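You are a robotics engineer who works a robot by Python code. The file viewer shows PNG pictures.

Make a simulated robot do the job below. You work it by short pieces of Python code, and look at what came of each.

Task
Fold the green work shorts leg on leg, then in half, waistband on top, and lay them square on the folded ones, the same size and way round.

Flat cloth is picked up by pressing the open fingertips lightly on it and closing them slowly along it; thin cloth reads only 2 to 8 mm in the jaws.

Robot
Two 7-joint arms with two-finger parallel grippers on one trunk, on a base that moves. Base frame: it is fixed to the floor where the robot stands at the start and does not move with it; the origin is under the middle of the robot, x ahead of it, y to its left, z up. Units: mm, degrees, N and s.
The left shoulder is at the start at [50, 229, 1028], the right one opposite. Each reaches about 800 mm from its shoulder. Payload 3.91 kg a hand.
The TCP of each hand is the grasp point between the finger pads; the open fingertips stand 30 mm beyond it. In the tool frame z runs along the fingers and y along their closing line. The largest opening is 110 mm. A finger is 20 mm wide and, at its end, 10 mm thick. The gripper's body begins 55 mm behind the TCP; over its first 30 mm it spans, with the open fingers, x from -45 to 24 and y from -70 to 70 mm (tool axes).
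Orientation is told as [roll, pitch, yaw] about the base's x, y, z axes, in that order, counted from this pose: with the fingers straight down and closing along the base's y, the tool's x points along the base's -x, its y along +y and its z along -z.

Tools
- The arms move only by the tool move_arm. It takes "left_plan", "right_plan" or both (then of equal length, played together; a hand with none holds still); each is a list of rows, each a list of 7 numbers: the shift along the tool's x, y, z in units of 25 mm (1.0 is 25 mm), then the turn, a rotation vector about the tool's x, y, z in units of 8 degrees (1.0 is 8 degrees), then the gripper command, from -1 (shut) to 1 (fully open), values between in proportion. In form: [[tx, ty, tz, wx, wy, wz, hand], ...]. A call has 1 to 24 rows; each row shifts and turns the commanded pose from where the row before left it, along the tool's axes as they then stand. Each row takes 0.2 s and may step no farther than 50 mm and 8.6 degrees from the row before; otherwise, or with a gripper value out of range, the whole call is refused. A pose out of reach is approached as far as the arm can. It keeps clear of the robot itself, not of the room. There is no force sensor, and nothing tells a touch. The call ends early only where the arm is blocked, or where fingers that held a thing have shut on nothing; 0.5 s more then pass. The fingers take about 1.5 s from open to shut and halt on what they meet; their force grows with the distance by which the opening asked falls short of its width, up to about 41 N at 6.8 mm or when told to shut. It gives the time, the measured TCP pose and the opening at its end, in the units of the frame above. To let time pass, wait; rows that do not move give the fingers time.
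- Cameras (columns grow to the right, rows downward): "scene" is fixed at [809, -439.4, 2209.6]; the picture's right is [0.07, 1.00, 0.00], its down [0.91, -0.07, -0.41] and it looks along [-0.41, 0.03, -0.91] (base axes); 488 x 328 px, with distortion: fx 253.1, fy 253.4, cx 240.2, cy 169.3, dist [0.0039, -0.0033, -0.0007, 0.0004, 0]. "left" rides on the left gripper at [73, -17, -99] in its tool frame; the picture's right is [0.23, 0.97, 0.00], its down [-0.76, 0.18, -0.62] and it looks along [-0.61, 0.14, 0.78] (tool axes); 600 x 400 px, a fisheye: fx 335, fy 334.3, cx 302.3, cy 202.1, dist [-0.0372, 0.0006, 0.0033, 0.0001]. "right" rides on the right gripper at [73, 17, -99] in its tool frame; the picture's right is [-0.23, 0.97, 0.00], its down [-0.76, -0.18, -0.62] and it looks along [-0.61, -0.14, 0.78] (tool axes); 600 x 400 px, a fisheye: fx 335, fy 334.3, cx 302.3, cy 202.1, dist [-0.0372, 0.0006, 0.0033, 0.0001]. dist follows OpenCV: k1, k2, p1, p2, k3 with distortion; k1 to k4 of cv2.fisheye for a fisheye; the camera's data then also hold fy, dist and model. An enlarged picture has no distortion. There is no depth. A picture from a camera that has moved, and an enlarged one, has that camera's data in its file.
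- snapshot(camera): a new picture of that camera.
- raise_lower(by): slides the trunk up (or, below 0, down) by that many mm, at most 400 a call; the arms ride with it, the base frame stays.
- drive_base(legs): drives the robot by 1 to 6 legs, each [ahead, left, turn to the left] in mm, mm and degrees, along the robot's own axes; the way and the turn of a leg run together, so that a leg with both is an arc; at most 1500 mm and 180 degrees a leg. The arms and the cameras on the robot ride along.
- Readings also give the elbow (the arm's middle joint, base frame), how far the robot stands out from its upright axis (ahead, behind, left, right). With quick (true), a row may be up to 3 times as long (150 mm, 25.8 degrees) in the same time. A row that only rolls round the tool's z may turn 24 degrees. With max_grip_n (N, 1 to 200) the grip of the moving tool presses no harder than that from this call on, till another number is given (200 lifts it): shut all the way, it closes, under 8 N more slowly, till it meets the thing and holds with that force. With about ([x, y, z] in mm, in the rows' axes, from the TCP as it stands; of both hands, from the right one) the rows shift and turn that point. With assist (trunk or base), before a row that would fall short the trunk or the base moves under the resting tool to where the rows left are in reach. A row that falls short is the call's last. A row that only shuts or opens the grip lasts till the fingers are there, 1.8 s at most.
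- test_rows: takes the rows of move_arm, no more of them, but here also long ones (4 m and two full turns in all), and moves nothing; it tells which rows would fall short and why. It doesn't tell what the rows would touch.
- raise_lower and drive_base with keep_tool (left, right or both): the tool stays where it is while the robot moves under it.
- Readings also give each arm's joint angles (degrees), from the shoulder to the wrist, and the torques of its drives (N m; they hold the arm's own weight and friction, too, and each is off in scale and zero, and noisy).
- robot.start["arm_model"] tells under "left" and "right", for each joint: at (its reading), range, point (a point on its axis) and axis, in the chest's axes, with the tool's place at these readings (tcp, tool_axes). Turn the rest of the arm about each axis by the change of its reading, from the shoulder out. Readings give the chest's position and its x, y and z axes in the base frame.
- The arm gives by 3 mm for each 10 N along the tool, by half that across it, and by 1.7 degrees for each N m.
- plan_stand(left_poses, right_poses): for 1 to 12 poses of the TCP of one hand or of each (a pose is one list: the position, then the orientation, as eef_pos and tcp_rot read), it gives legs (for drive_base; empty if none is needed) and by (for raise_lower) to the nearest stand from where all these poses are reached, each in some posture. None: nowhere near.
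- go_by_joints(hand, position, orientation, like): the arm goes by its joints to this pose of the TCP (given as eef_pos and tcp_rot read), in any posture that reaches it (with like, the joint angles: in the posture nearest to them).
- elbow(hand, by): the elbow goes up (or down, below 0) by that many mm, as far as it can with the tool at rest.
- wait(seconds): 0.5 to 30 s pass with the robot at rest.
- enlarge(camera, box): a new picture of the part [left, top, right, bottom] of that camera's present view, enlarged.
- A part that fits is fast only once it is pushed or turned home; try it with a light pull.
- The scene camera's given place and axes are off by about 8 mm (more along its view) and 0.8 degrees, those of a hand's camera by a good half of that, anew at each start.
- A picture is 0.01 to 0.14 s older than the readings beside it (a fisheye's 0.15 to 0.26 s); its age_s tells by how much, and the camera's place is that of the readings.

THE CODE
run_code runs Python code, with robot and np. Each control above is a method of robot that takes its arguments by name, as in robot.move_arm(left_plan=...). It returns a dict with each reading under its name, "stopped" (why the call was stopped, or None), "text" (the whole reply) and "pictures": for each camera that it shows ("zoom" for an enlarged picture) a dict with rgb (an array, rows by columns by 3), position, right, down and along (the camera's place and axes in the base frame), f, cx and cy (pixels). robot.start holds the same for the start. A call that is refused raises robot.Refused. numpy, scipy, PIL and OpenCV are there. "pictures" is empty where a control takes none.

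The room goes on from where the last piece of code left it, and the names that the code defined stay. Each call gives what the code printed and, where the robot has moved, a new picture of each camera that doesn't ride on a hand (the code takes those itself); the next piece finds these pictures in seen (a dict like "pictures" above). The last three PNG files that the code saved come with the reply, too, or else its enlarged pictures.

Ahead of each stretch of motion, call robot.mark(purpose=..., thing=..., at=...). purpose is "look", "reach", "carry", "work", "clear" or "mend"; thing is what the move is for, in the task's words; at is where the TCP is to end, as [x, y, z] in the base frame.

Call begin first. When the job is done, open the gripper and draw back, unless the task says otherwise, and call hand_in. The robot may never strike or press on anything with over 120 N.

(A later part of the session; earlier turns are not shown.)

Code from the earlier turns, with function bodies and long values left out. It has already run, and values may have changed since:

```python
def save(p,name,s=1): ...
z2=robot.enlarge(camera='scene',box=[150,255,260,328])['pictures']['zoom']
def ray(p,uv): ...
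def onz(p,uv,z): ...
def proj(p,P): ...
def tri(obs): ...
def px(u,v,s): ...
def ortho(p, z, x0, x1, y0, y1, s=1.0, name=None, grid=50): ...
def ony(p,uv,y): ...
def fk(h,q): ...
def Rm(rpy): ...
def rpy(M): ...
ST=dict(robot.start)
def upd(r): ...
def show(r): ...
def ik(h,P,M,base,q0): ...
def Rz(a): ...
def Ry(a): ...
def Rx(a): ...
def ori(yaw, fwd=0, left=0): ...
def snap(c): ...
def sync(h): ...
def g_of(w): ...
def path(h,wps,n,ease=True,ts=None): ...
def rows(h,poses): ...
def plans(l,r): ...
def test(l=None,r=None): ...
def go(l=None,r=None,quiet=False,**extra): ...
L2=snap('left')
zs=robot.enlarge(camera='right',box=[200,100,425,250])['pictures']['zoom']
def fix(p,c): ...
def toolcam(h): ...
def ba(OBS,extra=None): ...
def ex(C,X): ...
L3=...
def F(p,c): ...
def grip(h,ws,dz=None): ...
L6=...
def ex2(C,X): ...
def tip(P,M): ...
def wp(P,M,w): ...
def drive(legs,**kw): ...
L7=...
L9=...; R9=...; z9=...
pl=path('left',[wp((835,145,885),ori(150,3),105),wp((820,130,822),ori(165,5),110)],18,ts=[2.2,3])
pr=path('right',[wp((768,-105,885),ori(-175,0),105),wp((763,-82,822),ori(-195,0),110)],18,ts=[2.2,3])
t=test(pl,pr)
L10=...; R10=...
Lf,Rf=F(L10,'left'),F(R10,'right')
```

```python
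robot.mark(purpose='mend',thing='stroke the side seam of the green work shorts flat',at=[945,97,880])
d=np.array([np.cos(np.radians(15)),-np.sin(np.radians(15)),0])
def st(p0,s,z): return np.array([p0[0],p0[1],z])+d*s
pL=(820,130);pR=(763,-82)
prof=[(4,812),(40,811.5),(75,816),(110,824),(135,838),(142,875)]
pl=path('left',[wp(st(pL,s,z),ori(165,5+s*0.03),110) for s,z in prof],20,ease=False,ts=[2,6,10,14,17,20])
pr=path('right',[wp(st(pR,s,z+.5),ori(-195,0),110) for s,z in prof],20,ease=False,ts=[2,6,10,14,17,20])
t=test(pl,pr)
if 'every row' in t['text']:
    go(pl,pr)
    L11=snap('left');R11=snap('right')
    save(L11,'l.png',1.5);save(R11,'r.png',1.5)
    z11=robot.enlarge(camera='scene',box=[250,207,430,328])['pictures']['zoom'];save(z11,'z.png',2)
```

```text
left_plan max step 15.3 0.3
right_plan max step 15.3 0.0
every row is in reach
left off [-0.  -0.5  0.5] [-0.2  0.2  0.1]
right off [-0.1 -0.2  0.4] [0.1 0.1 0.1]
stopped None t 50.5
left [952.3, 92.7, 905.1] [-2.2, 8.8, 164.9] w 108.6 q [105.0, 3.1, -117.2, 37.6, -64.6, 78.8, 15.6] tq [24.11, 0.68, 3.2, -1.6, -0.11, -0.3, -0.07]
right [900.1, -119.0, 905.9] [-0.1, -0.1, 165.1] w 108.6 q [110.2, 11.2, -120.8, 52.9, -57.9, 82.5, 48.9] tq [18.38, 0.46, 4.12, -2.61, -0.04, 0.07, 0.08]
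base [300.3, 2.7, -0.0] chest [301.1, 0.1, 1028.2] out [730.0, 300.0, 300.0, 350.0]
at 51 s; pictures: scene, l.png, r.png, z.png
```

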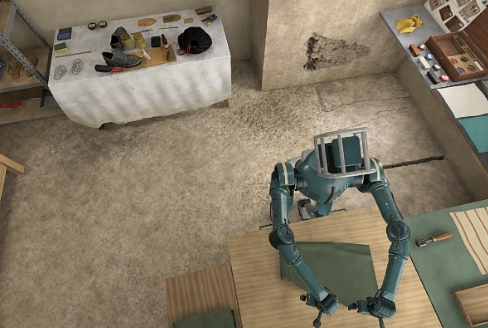

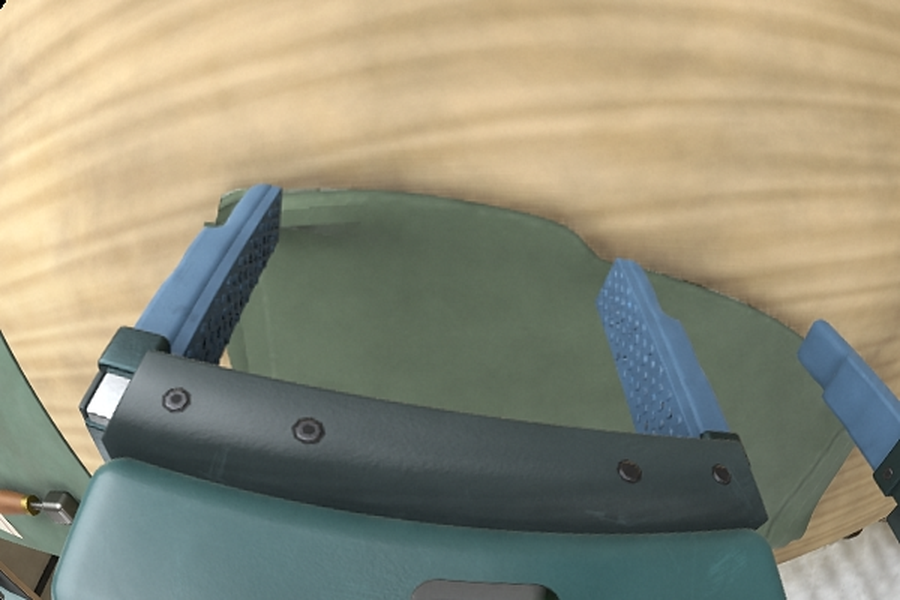

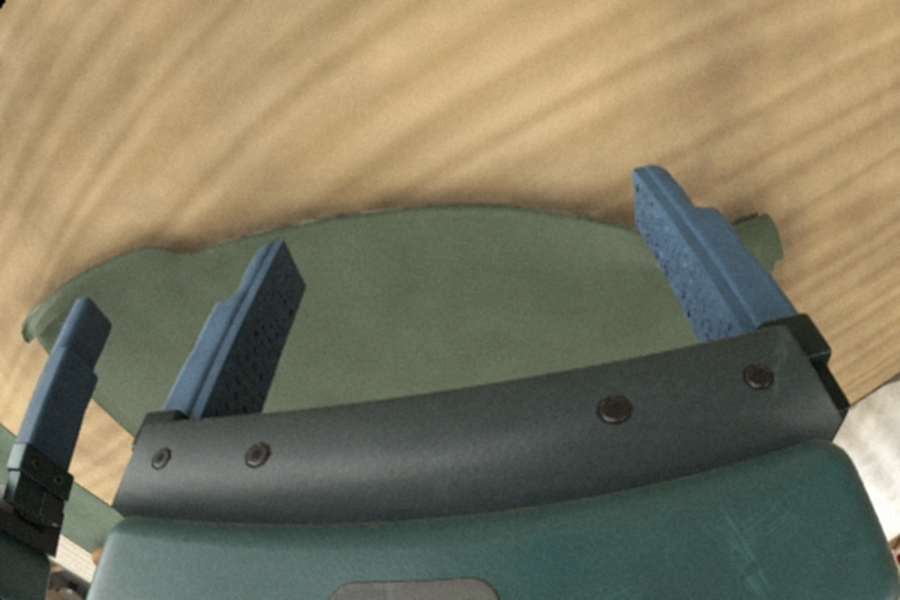

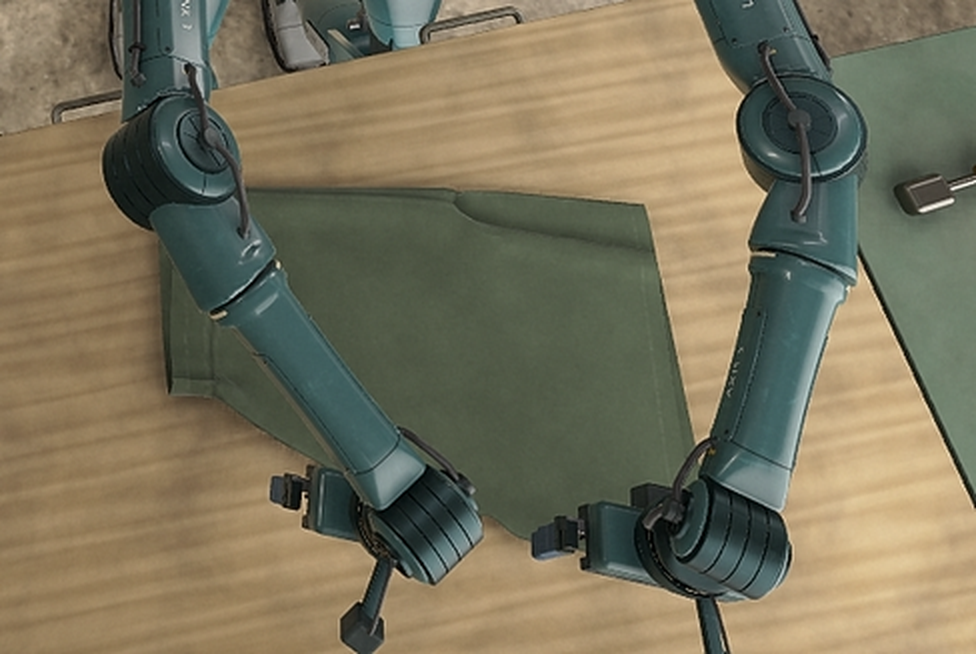

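```python
a=ortho(F(L11,'left'),812,700,1020,-300,280,1.7,'o1.png',50)
za=robot.enlarge(camera='left',box=[120,100,260,240])['pictures']['zoom'];save(za,'za.png',1.3)
zb=robot.enlarge(camera='scene',box=[268,232,328,292])['pictures']['zoom'];save(zb,'zb.png',2)
print(tri([(F(L11,'left'),px(603,260,1.5)),(F(R11,'right'),px(192,252,1.5))]))
```

```text
(array([924.4,  22. , 813.4]), [1.2, 1.2])
at 51 s; pictures: o1.png, za.png, zb.png
```

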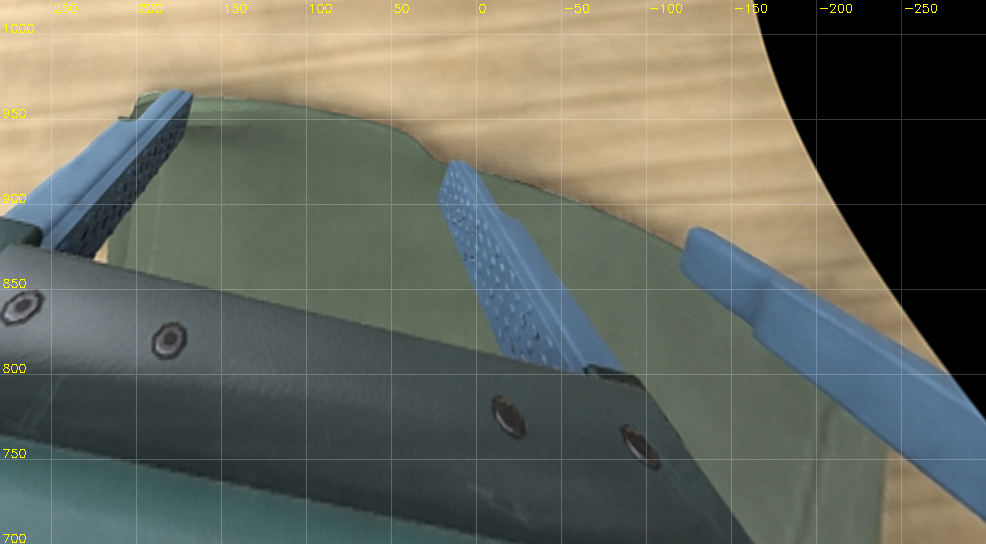

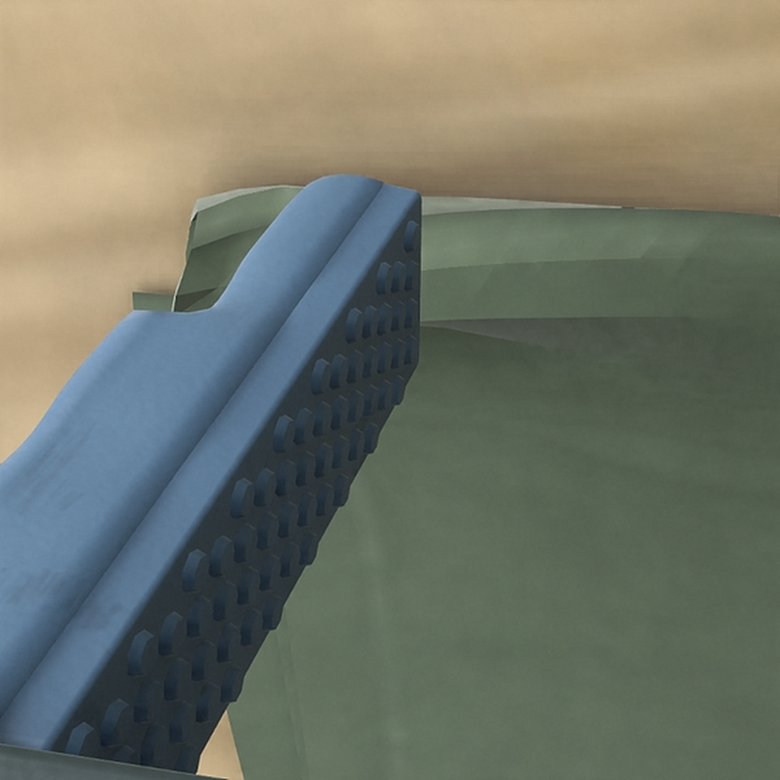

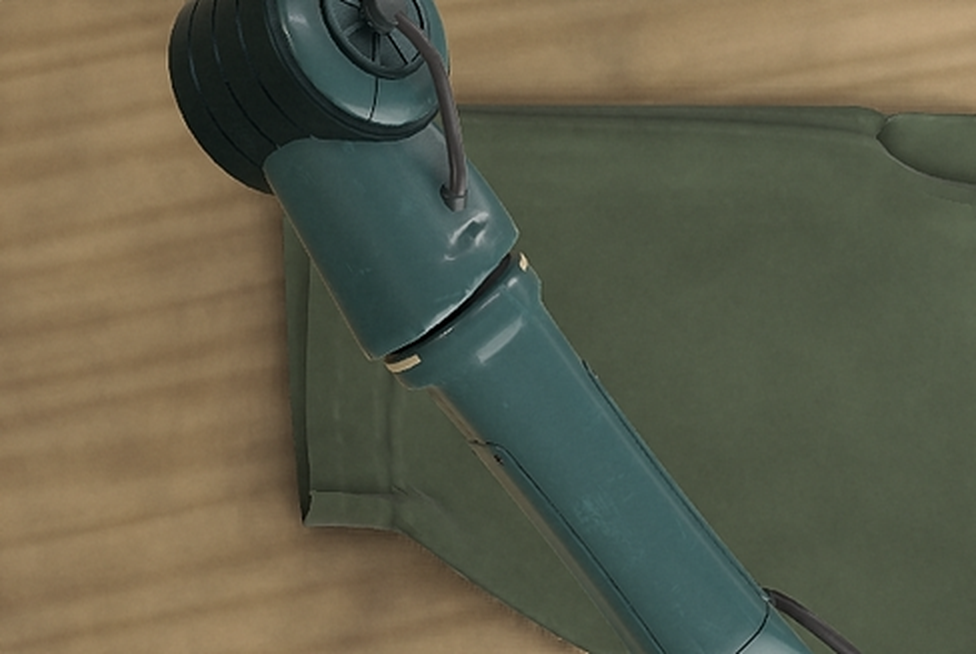

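```python
a=ortho(F(zs,'right'),824,860,1260,-870,-420,2,'o1.png',50)
a=ortho(F(z2,'scene'),824,860,1100,-870,-420,2,'o2.png',50)
Z=F(zs,'right')
for zz in(812,818,824):
    print(zz,[(n,onz(Z,px(*uv,1.7),zz)[:2].round(0).tolist()) for n,uv in(('foldL',(412,347)),('foldR',(143,590)),('waistL',(843,455)),('waistR',(618,592)),('hemR',(440,627)),('hemMid',(487,591)))])
for zz in(785,789,795,800):
    print(zz,[(n,onz(Z,px(*uv,1.7),zz)[:2].round(0).tolist()) for n,uv in(('standBR',(592,640)),('standBL',(978,432)))])
```

```text
812 [('foldL', [925.0, -527.0]), ('foldR', [966.0, -810.0]), ('waistL', [1191.0, -478.0]), ('waistR', [1231.0, -671.0]), ('hemR', [1168.0, -772.0]), ('hemMid', [1152.0, -711.0])]
818 [('foldL', [918.0, -520.0]), ('foldR', [958.0, -798.0]), ('waistL', [1179.0, -472.0]), ('waistR', [1218.0, -661.0]), ('hemR', [1156.0, -761.0]), ('hemMid', [1141.0, -701.0])]
824 [('foldL', [911.0, -514.0]), ('foldR', [951.0, -786.0]), ('waistL', [1167.0, -466.0]), ('waistR', [1206.0, -652.0]), ('hemR', [1145.0, -750.0]), ('hemMid', [1129.0, -691.0])]
785 [('standBR', [1345.0, -789.0]), ('standBL', [1290.0, -444.0])]
789 [('standBR', [1336.0, -782.0]), ('standBL', [1281.0, -441.0])]
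795 [('standBR', [1323.0, -771.0]), ('standBL', [1269.0, -436.0])]
800 [('standBR', [1311.0, -762.0]), ('standBL', [1258.0, -432.0])]
at 51 s; pictures: o1.png, o2.png
```

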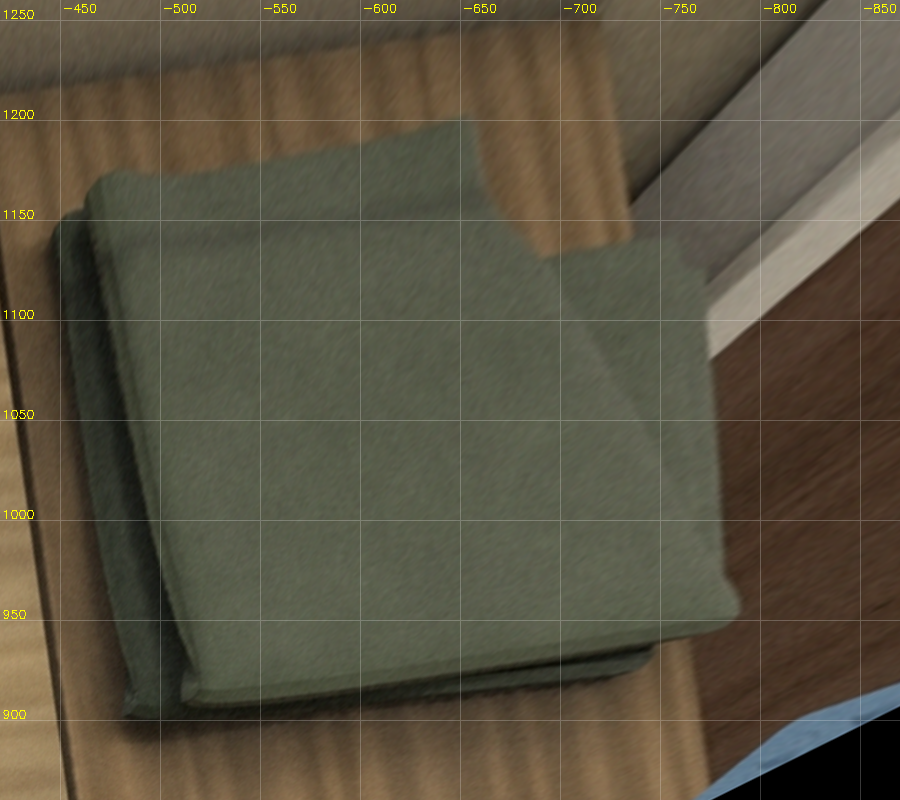

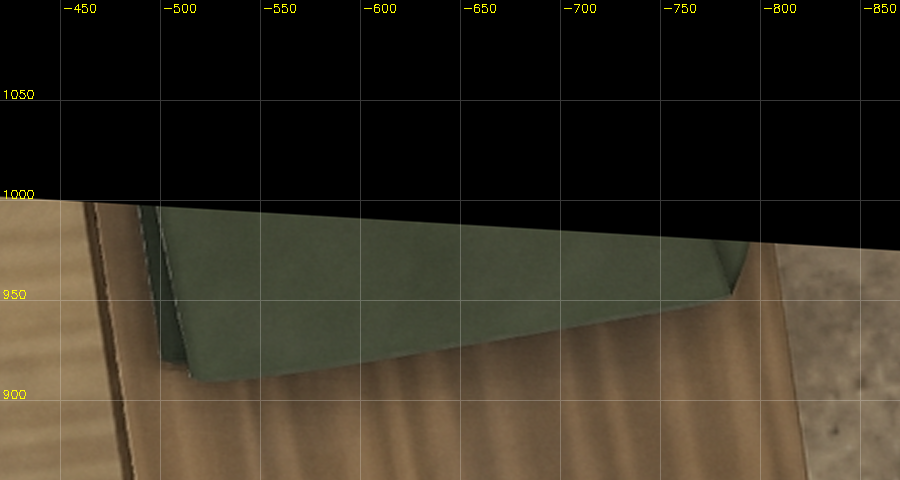

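```python
# thigh: same features in scene zoom (base 300) and left hand picture L7 (base 300)
zt=robot.enlarge(camera='scene',box=[262,170,352,230])['pictures']['zoom'];save(zt,'zt.png',2)
Lf=F(L7,'left')
for uv in((632,45),(700,55),(775,100)):
    print([ony(Lf,px(*uv,1.5),y) for y in(125,143)])
Lf=F(L2,'left')
for uv in((650,42),(770,90),(850,160)):
    print('L2',[ony(Lf,px(*uv,1.5),y) for y in(125,143)], 'L3')
print(tri([(F(L2,'left'),px(797,117,1.5)),(F(L3,'left'),px(832,152,1.5))]),tri([(F(L2,'left'),px(778,50,1.5)),(F(L3,'left'),px(816,67,1.5))]),tri([(F(L2,'left'),px(664,20,1.5)),(F(L3,'left'),px(712,29,1.5))]))
save(L7,'l.png',1.5)
```

```text
[array([ 644.,  125., 1153.]), array([424., 143., 695.])]
[array([1440.,  125., 2390.]), array([ 9716.,   143., 15131.])]
[array([ 558.,  125., 1079.]), array([-587.,  143., -173.])]
L2 [array([ 730.,  125., 1436.]), array([360., 143., 526.])] L3
L2 [array([40536.,   125., 55564.]), array([-56613.,    143., -76945.])] L3
L2 [array([ 736.,  125., 1207.]), array([352., 143., 854.])] L3
(array([173.2, 148. , 580.8]), [3.0, 3.0]) (array([207.6,  80.1, 542.3]), [1.0, 1.0]) (array([446.8, 117.1, 748. ]), [3.5, 3.5])
at 51 s; pictures: zt.png, l.png
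```

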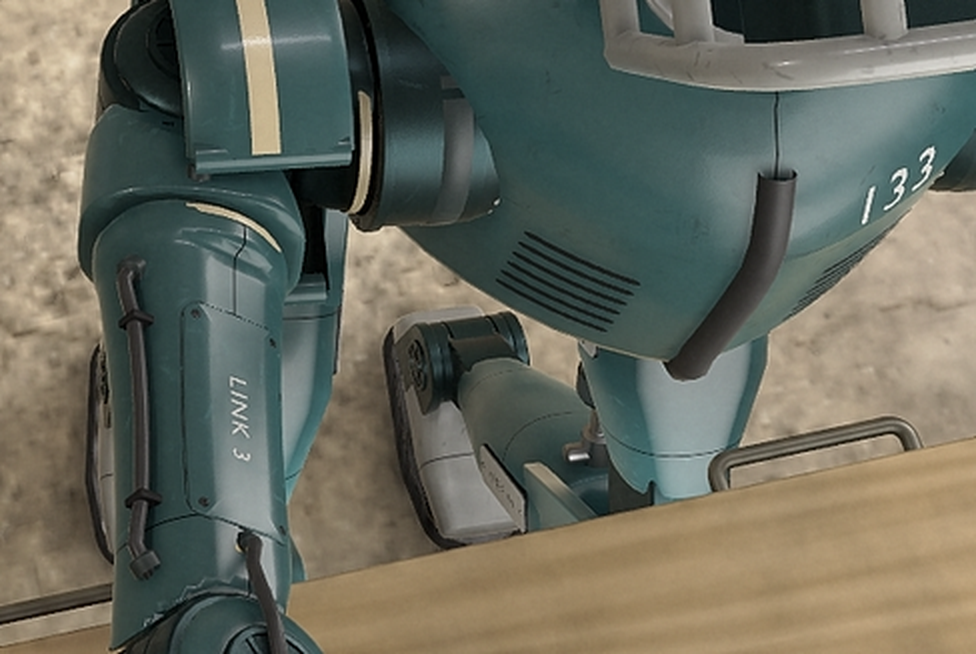

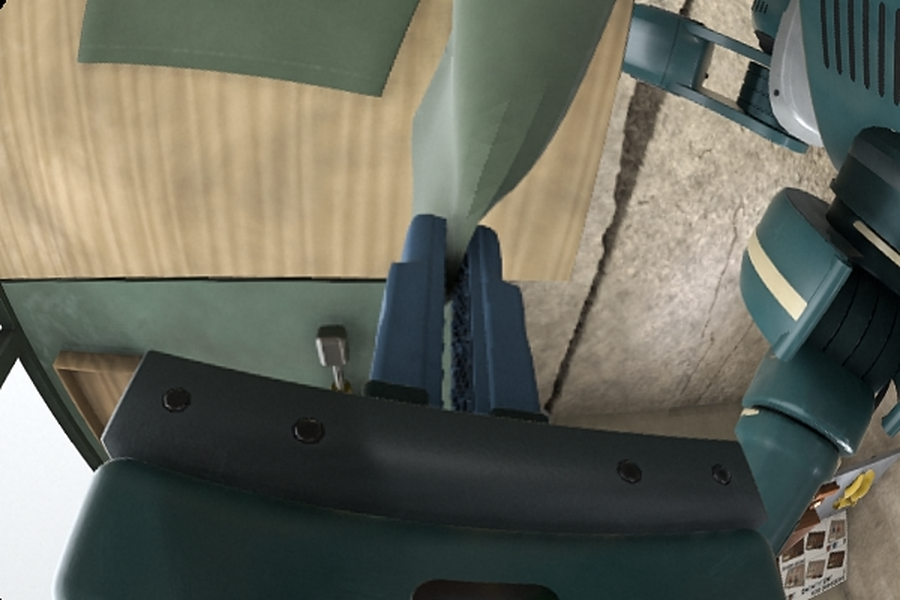

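```python
def oriS(yaw,fwd=0,left=0,turn=-3): return Rz(turn)@ori(yaw,fwd,left)
ML=oriS(180,10,4);MR=oriS(180,0,7)
pl=path('left',[wp((760,75,885),ori(170,10),90),wp((650,-70,880),oriS(180,10,2),70),wp((634,-221,850),ML,55)],18,ts=[1,2,2.9])
pr=path('right',[wp((850,-195,880),ori(170,0),85),wp((800,-228,870),oriS(180,0,4),62),wp((786,-230,850),MR,50)],18,ts=[1,2,2.9])
t=test(pl,pr)
for base in[(300,0,0,1028),(300,10,20,1028)]:
    for h,ps in(('left',[wp((634,-221,808),ML,0),wp((645,0,1010),oriS(180,12,0),0),wp((657,203,830),oriS(180,12,-25),0),wp((665,15,815),oriS(180,0,8),0)]),
                ('right',[wp((786,-230,808),MR,0),wp((797,0,1010),oriS(180,3,0),0),wp((807,196,830),oriS(180,3,-20),0),wp((895,5,815),oriS(180,0,8),0)])):
        q=np.array(ST[h+'_joint angles'])
        for P,M,w in ps:
            q,e=ik(h,P,M,base,q);print(base[2],h,P.round(0),q.round(0),round(e,1))
```

```text
left_plan max step 40.6 1.3
right_plan max step 14.9 1.6
left hand would fall short: row 18 (row 18: joint 2 at its end (1 is at the shoulder); short by 20.0 mm and 0.0 degrees; no clear posture reaches the last pose from here; it does with the base -71.0 mm ahead and -71.0 to the left; it does with the tool turned by [-15.0, 1.0, -3.0] degrees about the base axes; with assist the robot looks for a place from which the rows are in reach)
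0 left [ 629. -223.  837.] [  89.  -20.  -90.   80. -100.   92.   97.] 33.7
0 left [ 639.    0. 1039.] [105.  13. -66. 108. -79. 111.  95.] 0.0
0 left [651. 216. 857.] [ 80.  79. -80. 134. -85.  65.  53.] 0.0
0 left [665.  11. 845.] [ 94.  14. -94. 106. -87.  94.  89.] 0.0
0 right [ 786. -234.  838.] [ 115.   45. -126.   97.  -69.   67.   44.] 0.0
0 right [ 795.    0. 1040.] [ 127.    5. -111.   67.  -52.   90.   58.] 0.0
0 right [806. 206. 858.] [ 92. -20. -90.  50. -98.  99.  71.] 93.6
0 right [895.   1. 845.] [ 87.   1. -81.  44. -93.  88.  46.] 0.0
20 left [ 629. -223.  837.] [  88.  -20.  -90.   92. -103.   81.   88.] 131.9
20 left [ 639.    0. 1039.] [108.  -8. -69.  92. -83. 106.  79.] 0.0
20 left [651. 216. 857.] [ 73.  44. -70. 117. -90.  76.  50.] 0.0
20 left [665.  11. 845.] [ 88. -11. -87.  87. -94. 101.  74.] 0.0
20 right [ 786. -234.  838.] [ 117.   86. -118.  114.  -84.   82.   50.] 0.0
20 right [ 795.    0. 1040.] [ 128.   37. -106.   92.  -63.   96.   75.] 0.0
20 right [806. 206. 858.] [ 100.  -15. -116.   36.  -71.  100.   69.] 0.0
20 right [895.   1. 845.] [ 103.   38. -110.   79.  -73.   73.   60.] 0.0
at 51 s; pictures: scene
```

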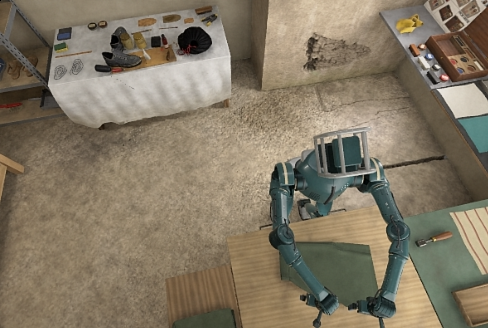

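```python
def sh(p,dx):
    q=dict(p);q['position']=q['position']-np.array([dx,0,0]);return q
print('belly screw',tri([(sh(F(L2,'left'),230),px(891,154,1.5)),(sh(F(L6,'left'),230),px(624,14,1.5)),(sh(F(L7,'left'),301),px(777,92,1.5))]))
print('belly front',[ony(sh(F(L7,'left'),301),px(*uv,1.5),0) for uv in((769,60),(775,20),(785,0))])
print('chest tip',ony(F(zt,'scene'),px(685,378,2),0)-[301,0,0])
def chk(base,items):
    out=[]
    for h,(P,M,w) in items:
        q0=np.array([100,10,-100,80,-80,85,60.])
        q,e=ik(h,P,M,base,q0);out.append(f'{h[0]} {q.round(0).astype(int).tolist()} e{e:.0f}')
    print(base,' | '.join(out))
for b in[(300,-70,0),(300,-100,0),(300,-130,0),(280,-100,0),(300,-100,5),(300,-60,-8)]:
    chk((*b,1028),[('left',wp((634,-221,808),ML,0)),('right',wp((786,-230,808),MR,0))])
for b in[(300,100,0),(300,130,0),(300,160,0),(300,100,5),(300,130,5),(290,100,10)]:
    chk((*b,1028),[('left',wp((657,203,830),oriS(180,12,-25),0)),('right',wp((807,196,830),oriS(180,3,-20),0)),('left',wp((665,15,815),oriS(180,0,8),0)),('right',wp((895,5,815),oriS(180,0,8),0))])
```

```text
belly screw (array([-42.3, 120.1, 749.6]), [0.6, 0.5, 0.5])
belly front [array([-1066.,     0.,  -494.]), array([-211.,    0.,  495.]), array([-64.,   0., 681.])]
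chest tip [165.   0. 935.]
(300, -70, 0, 1028) l [102, -16, -100, 89, -87, 83, 100] e0 | r [98, 41, -101, 96, -81, 78, 57] e0
(300, -100, 0, 1028) l [102, -10, -100, 96, -88, 83, 102] e0 | r [98, 37, -101, 95, -81, 77, 60] e0
(300, -130, 0, 1028) l [103, -5, -100, 102, -89, 82, 103] e0 | r [97, 32, -100, 94, -81, 77, 63] e0
(280, -100, 0, 1028) l [102, -10, -101, 93, -88, 82, 98] e0 | r [97, 34, -100, 90, -80, 78, 57] e0
(300, -100, 5, 1028) l [102, -15, -100, 92, -88, 82, 98] e0 | r [99, 44, -102, 101, -82, 77, 63] e0
(300, -60, -8, 1028) l [103, -9, -101, 93, -87, 83, 106] e0 | r [96, 30, -99, 87, -80, 79, 51] e0
(300, 100, 0, 1028) l [95, 59, -96, 136, -95, 60, 78] e0 | r [91, -20, -90, 43, -100, 106, 64] e18 | l [102, -5, -101, 88, -78, 87, 88] e0 | r [94, 17, -97, 58, -77, 81, 42] e0
(300, 130, 0, 1028) l [94, 52, -95, 134, -98, 61, 85] e0 | r [99, -20, -106, 43, -82, 100, 62] e0 | l [101, -11, -100, 81, -77, 87, 87] e0 | r [94, 22, -98, 60, -77, 82, 40] e0
(300, 160, 0, 1028) l [92, 45, -93, 133, -101, 62, 90] e0 | r [100, -12, -106, 53, -82, 98, 65] e0 | l [101, -17, -100, 74, -77, 88, 86] e0 | r [94, 25, -98, 61, -77, 82, 38] e0
(300, 100, 5, 1028) l [94, 51, -95, 131, -94, 60, 76] e0 | r [98, -18, -106, 42, -82, 100, 65] e0 | l [101, -11, -100, 83, -78, 87, 85] e0 | r [95, 27, -98, 66, -78, 80, 46] e0
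(300, 130, 5, 1028) l [93, 45, -94, 130, -97, 61, 82] e0 | r [100, -11, -107, 53, -81, 99, 68] e0 | l [101, -17, -100, 76, -78, 88, 83] e0 | r [95, 31, -99, 68, -78, 81, 44] e0
(290, 100, 10, 1028) l [93, 44, -94, 125, -92, 60, 71] e0 | r [99, -10, -107, 49, -81, 100, 68] e0 | l [101, -17, -100, 76, -78, 88, 79] e0 | r [96, 34, -99, 70, -78, 80, 48] e0
at 51 s; pictures: none, as the robot has not moved
```

```python
robot.mark(purpose='reach',thing='waistband of the green work shorts',at=[634,-221,880])
drive([[0,-80,0]])
pl=path('left',[wp((765,5,885),ori(170,10),90),wp((650,-105,880),oriS(180,10,2),70),wp((634,-221,850),ML,55)],16,ts=[1,2,2.9])
pr=path('right',[wp((855,-225,880),ori(170,0),85),wp((803,-232,870),oriS(180,0,4),62),wp((786,-230,850),MR,50)],16,ts=[1,2,2.9])
t=test(pl,pr)
if 'every row' in t['text']:
    go(pl,pr)
    L12=snap('left');R12=snap('right')
    save(L12,'l.png',1.5);save(R12,'r.png',1.5)
    z12=robot.enlarge(camera='scene',box=[250,207,430,328])['pictures']['zoom'];save(z12,'z.png',2)
```

```text
stopped None t 52.0
left [952.3, 13.8, 904.9] [-2.2, 8.8, 164.9] w 108.6 q [105.0, 3.1, -117.2, 37.6, -64.6, 78.8, 15.6] tq [23.2, 0.45, 3.51, -2.07, -0.03, -0.31, -0.12]
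right [900.0, -198.2, 905.7] [-0.1, -0.1, 165.0] w 108.6 q [110.2, 11.2, -120.8, 52.9, -57.9, 82.4, 49.0] tq [18.43, 0.38, 4.07, -3.19, -0.02, 0.12, 0.04]
base [303.6, -79.2, -0.1] chest [301.3, -79.4, 1028.2] out [730.0, 300.0, 300.0, 350.0]
left_plan max step 39.6 1.5
right_plan max step 13.4 1.7
every row is in reach
left off [ 0.2 -0.7 -0.2] [-0.2  0.1  0.1]
right off [ 0.4 -0.1  0.1] [-0.1  0.   0. ]
stopped None t 55.8
left [628.9, -223.5, 879.3] [-3.9, 9.9, 176.4] w 54.1 q [125.4, -17.3, -110.1, 90.9, -63.1, 67.4, 93.9] tq [13.49, 5.57, 4.42, -2.15, -0.34, -0.07, -0.04]
right [786.2, -233.8, 879.9] [-6.9, 0.0, 177.0] w 49.8 q [117.6, 35.2, -121.0, 95.8, -64.1, 69.1, 53.2] tq [14.25, -0.5, 5.54, -1.52, -0.01, -0.04, 0.02]
base [303.6, -79.5, -0.1] chest [301.3, -79.7, 1027.8] out [580.0, 300.0, 300.0, 470.0]
at 56 s; pictures: scene, l.png, r.png, z.png
```

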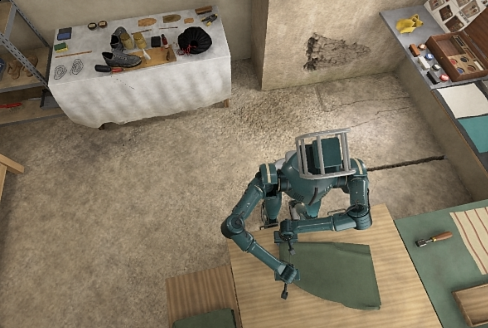

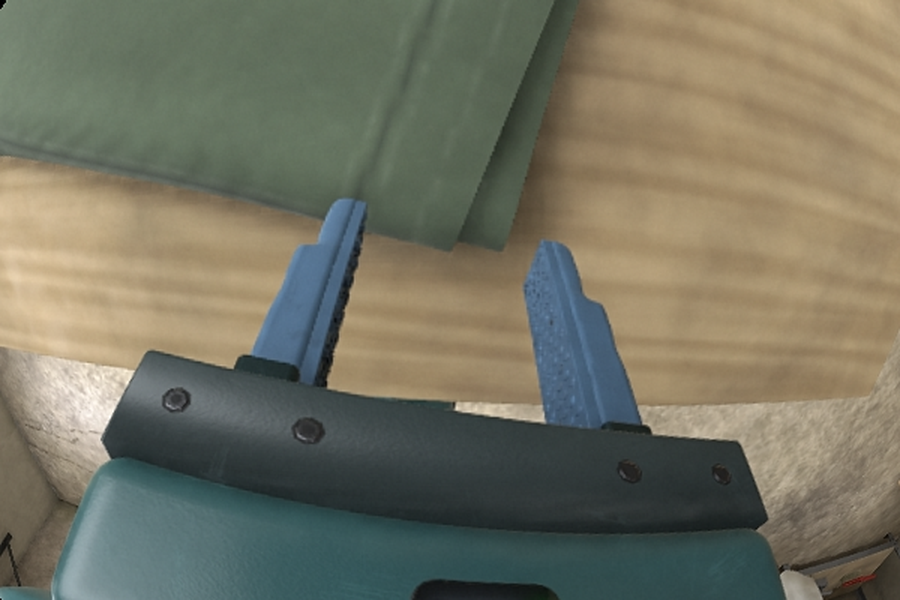

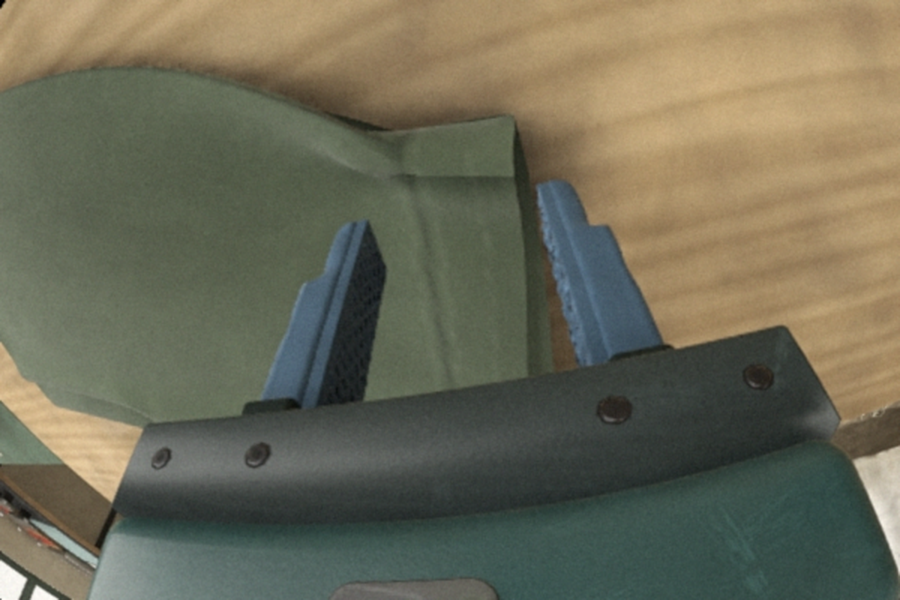

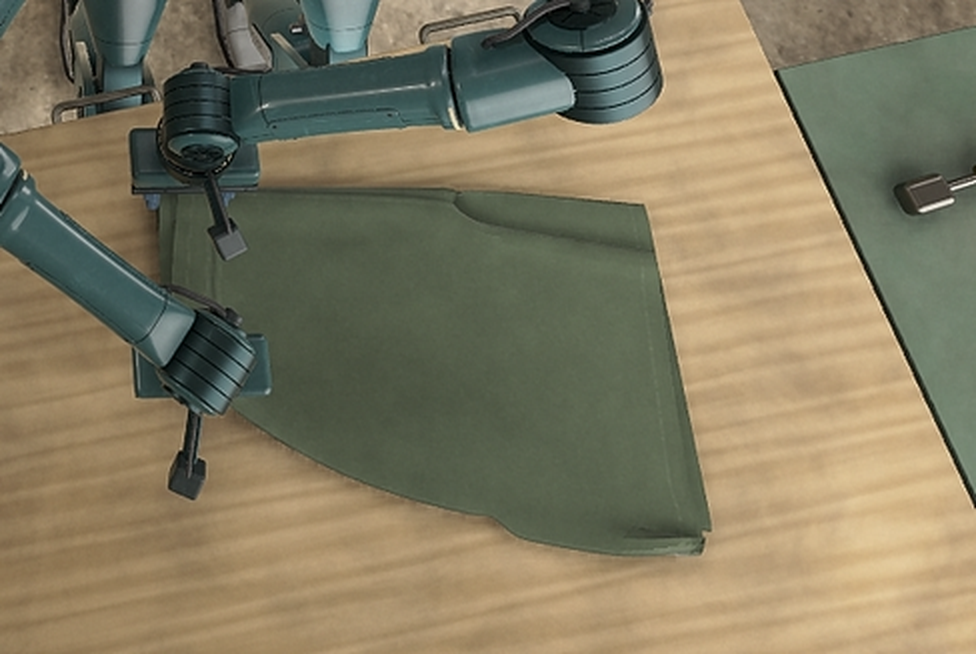

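```python
a=ortho(F(L12,'left'),810,580,720,-300,-140,5,'o1.png',20)
a=ortho(F(R12,'right'),810,710,850,-300,-140,5,'o2.png',20)
a=ortho(F(z12,'scene'),810,560,1000,-330,330,1.6,'o3.png',50)
Lf=F(L12,'left')
print(tri([(Lf,px(450,250,1.5)),(F(R9,'right'),px(238,163,1.5))]),tri([(Lf,px(501,250,1.5)),(F(R9,'right'),px(259,190,1.5))]))
print(tri([(F(R12,'right'),px(512,116,1.5)),(F(R11,'right'),px(765,213,1.5))]))
```

```text
(array([ 623.8, -221.5,  824.9]), [3.0, 3.0]) (array([ 626.8, -240.9,  822. ]), [2.1, 2.1])
(array([ 802.4, -249.2,  801.3]), [0.1, 0.1])
at 56 s; pictures: o1.png, o2.png, o3.png
```

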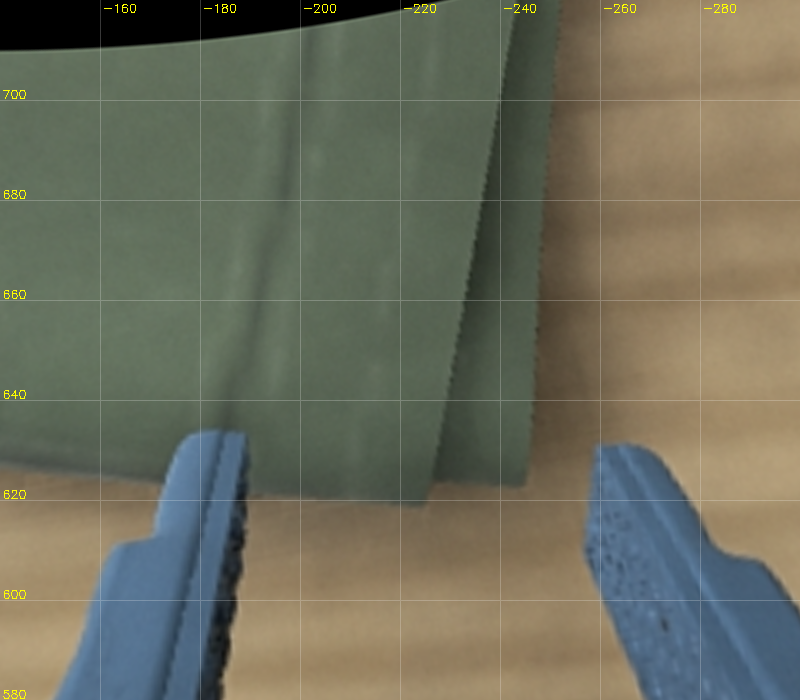

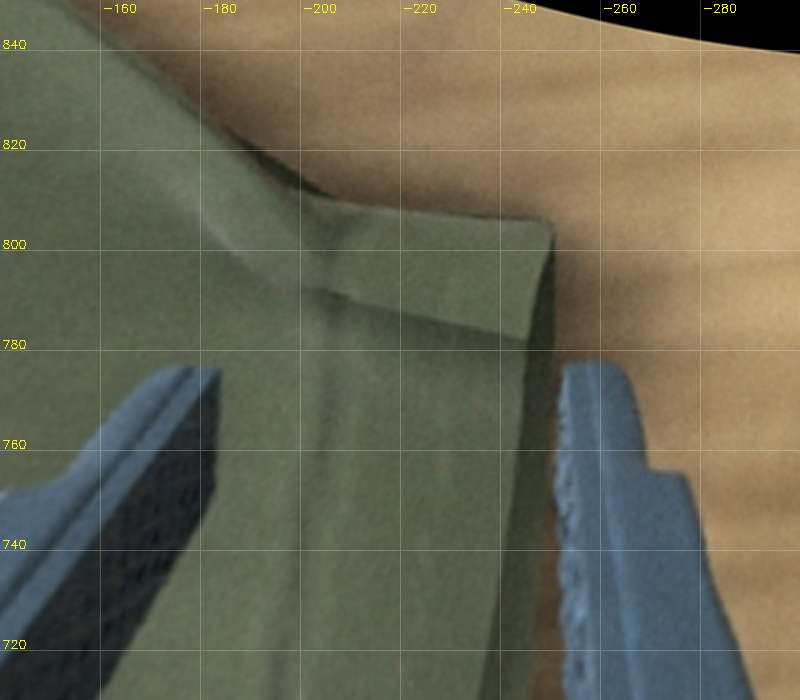

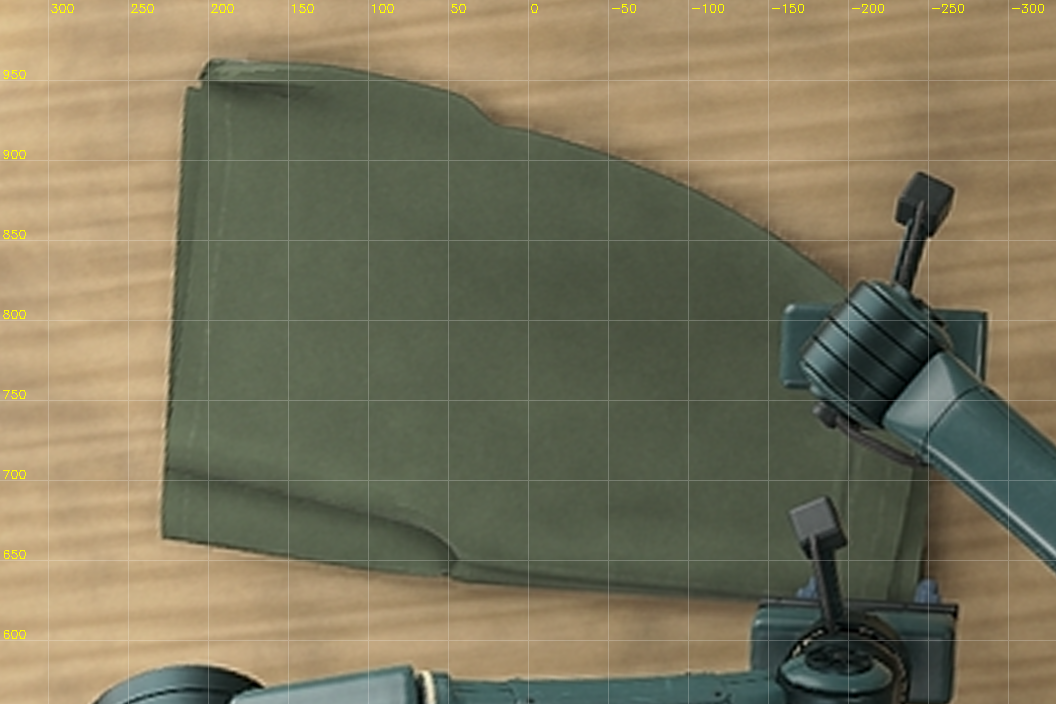

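```python
ML=oriS(180,11,6);MR=oriS(180,0,7)
pl=path('left',[wp((639,-222,804.5),ML,55)],6)
pr=path('right',[wp((779,-230.5,803),MR,50)],6)
t=test(pl,pr)
if 'every row' in t['text']:
    robot.mark(purpose='reach',thing='waistband of the green work shorts',at=list(map(float,pl[-1][0].round(0))))
    go(pl,pr)
    L13=snap('left');R13=snap('right')
    save(L13,'l.png',1.5);save(R13,'r.png',1.5)
```

```text
left_plan max step 9.0 0.4
right_plan max step 9.3 0.0
every row is in reach
left off [ 0.5 -0.1  2.6] [-0.2  0.1  0.2]
right off [ 0.3 -0.5  2.9] [-0.2 -0.2 -0.1]
stopped None t 57.5
left [633.6, -224.9, 836.4] [-5.9, 10.9, 176.1] w 53.7 q [117.0, -19.4, -111.4, 89.2, -72.0, 69.5, 97.6] tq [12.21, 3.21, 3.77, -1.38, -0.27, -0.42, -0.01]
right [779.1, -234.7, 835.7] [-6.8, 0.2, 176.9] w 49.8 q [114.6, 35.0, -124.4, 98.2, -67.6, 63.0, 55.0] tq [11.98, -1.87, 4.23, -0.43, 0.35, 0.08, 0.03]
base [303.6, -79.5, -0.1] chest [300.5, -79.3, 1027.5] out [580.0, 300.0, 300.0, 470.0]
at 57 s; pictures: scene, l.png, r.png
```

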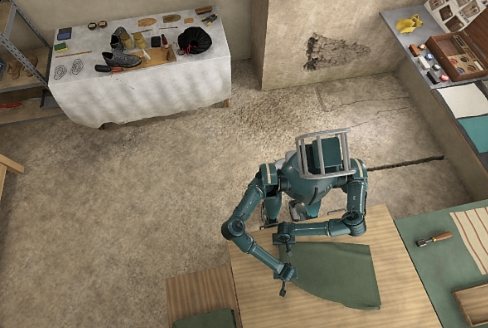

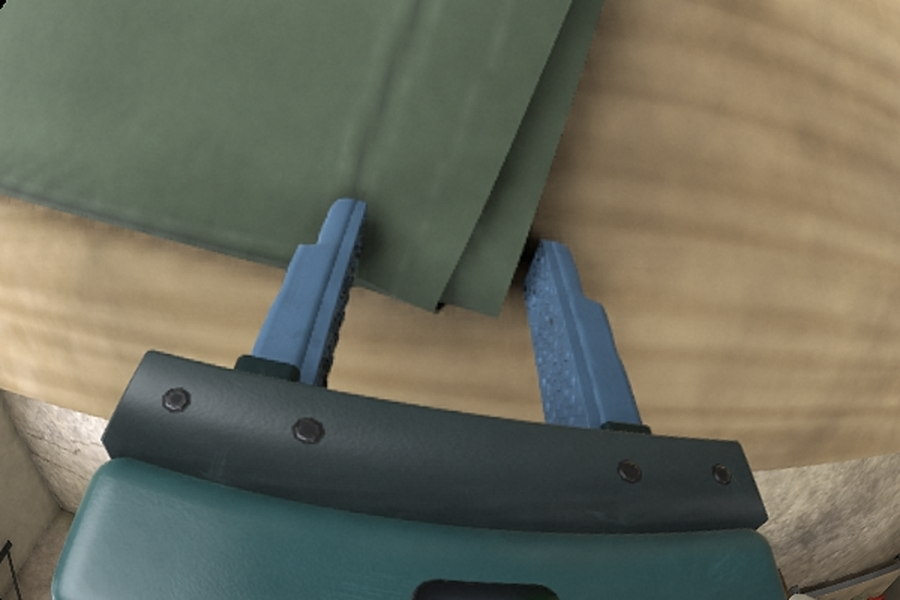

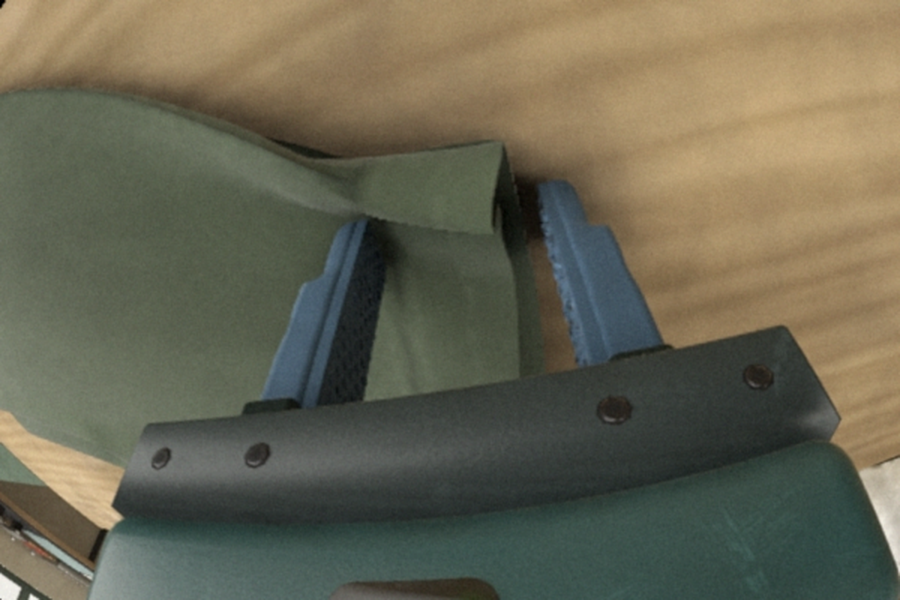

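```python
wl=[50,46,42,38,34,30,26,22,18,0,0];wr=[46,42,39,36,33,29,25,21,18,0,0]
dz=[.3,.6,.9,1.2,1.5,1.8,2.1,2.4,2.7,3,3]
go(grip('left',wl,dz),grip('right',wr,dz))
L14=snap('left');R14=snap('right')
za=robot.enlarge(camera='left',box=[200,50,420,270])['pictures']['zoom'];save(za,'za.png',1.4)
zb=robot.enlarge(camera='right',box=[190,40,410,260])['pictures']['zoom'];save(zb,'zb.png',1.4)
```

```text
left off [ 2.1 -0.4  2.9] [ 0.1 -0.4 -0. ]
right off [-0.5  0.1  2.2] [-0.  -0.2 -0.1]
stopped None t 61.6
left [635.2, -225.2, 839.7] [-6.2, 11.3, 175.8] w 6.1 q [117.4, -19.5, -111.2, 88.9, -72.0, 70.1, 97.2] tq [11.47, 1.66, 4.66, -0.49, 0.86, -0.45, -0.04]
right [778.3, -234.1, 838.0] [-7.0, 0.2, 176.9] w 5.4 q [114.8, 35.2, -124.2, 98.5, -67.5, 63.1, 55.1] tq [12.82, 0.55, 3.77, -1.9, -0.4, 0.33, -0.02]
base [303.6, -79.5, -0.1] chest [300.6, -79.2, 1027.4] out [580.0, 300.0, 300.0, 470.0]
at 62 s; pictures: scene, za.png, zb.png
```

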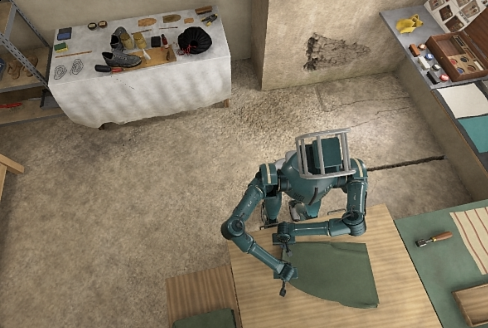

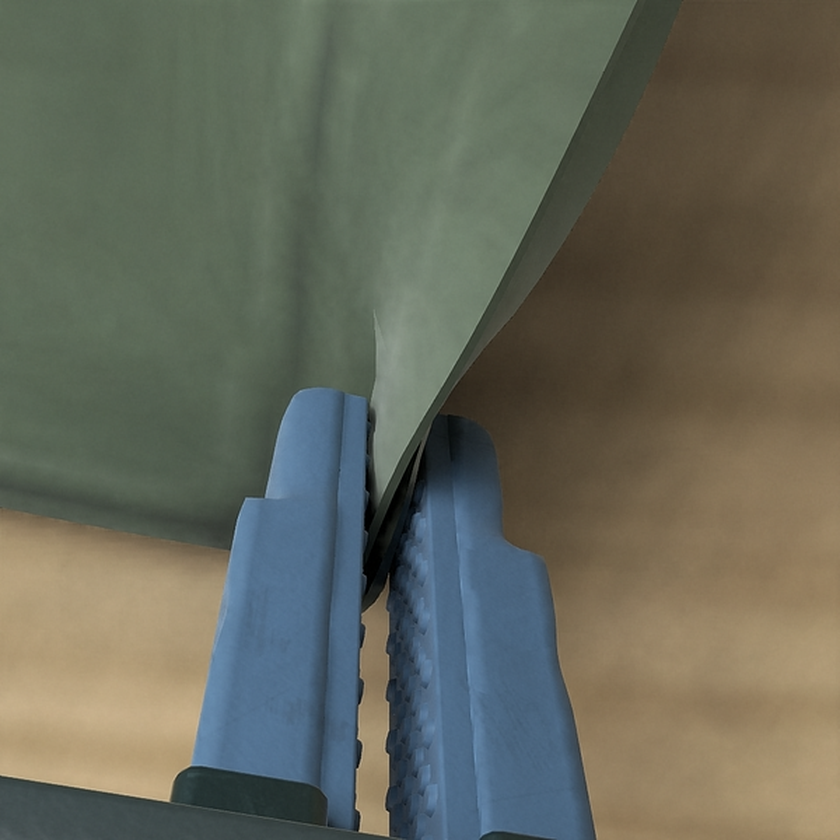

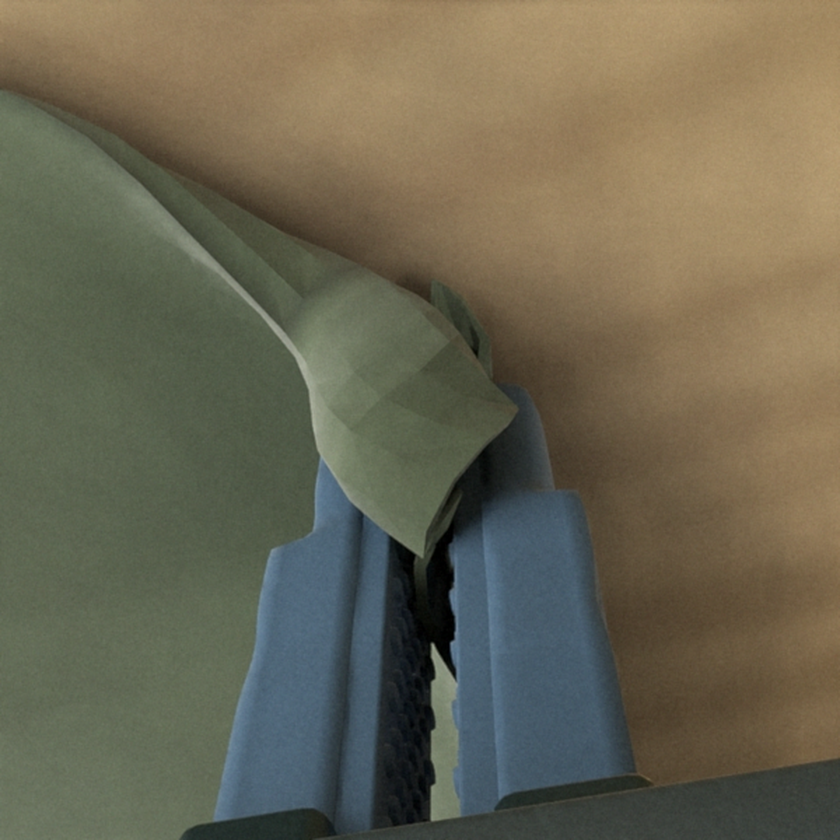

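```python
robot.mark(purpose='work',thing='fold the green work shorts in half, waistband on top',at=[637,-200,915])
pl=path('left',[wp((640,-218,840),oriS(180,12,5),0),wp((641,-200,888),oriS(180,12,3),0)],7)
pr=path('right',[wp((780,-226,840),oriS(180,0,6),0),wp((781,-208,888),oriS(180,0,3),0)],7)
t=test(pl,pr)
if 'every row' in t['text']:
    go(pl,pr)
    L15=snap('left');R15=snap('right')
    save(L15,'l.png',1.5);save(R15,'r.png',1.5)
    z15=robot.enlarge(camera='scene',box=[250,207,430,328])['pictures']['zoom'];save(z15,'z.png',2)
```

```text
left_plan max step 14.3 0.6
right_plan max step 14.6 0.9
every row is in reach
left off [ 1.1 -0.9 -0.5] [ 0.1 -0.  -0. ]
right off [ 0.1 -1.1 -0.1] [ 0.2  0.3 -0. ]
stopped None t 63.5
left [635.8, -202.1, 916.8] [-3.2, 12.0, 176.3] w 5.8 q [124.4, -10.1, -103.9, 95.2, -68.2, 73.8, 95.3] tq [13.65, 3.87, 5.97, -1.93, 0.35, 0.0, -0.12]
right [781.0, -210.7, 917.9] [-3.2, -0.3, 177.0] w 5.4 q [122.3, 29.5, -120.4, 93.8, -60.3, 74.2, 55.9] tq [14.7, 0.3, 5.3, -3.11, -0.31, -0.09, -0.02]
base [303.6, -79.5, -0.1] chest [301.2, -79.8, 1027.8] out [580.0, 300.0, 300.0, 440.0]
at 64 s; pictures: scene, l.png, r.png, z.png
```

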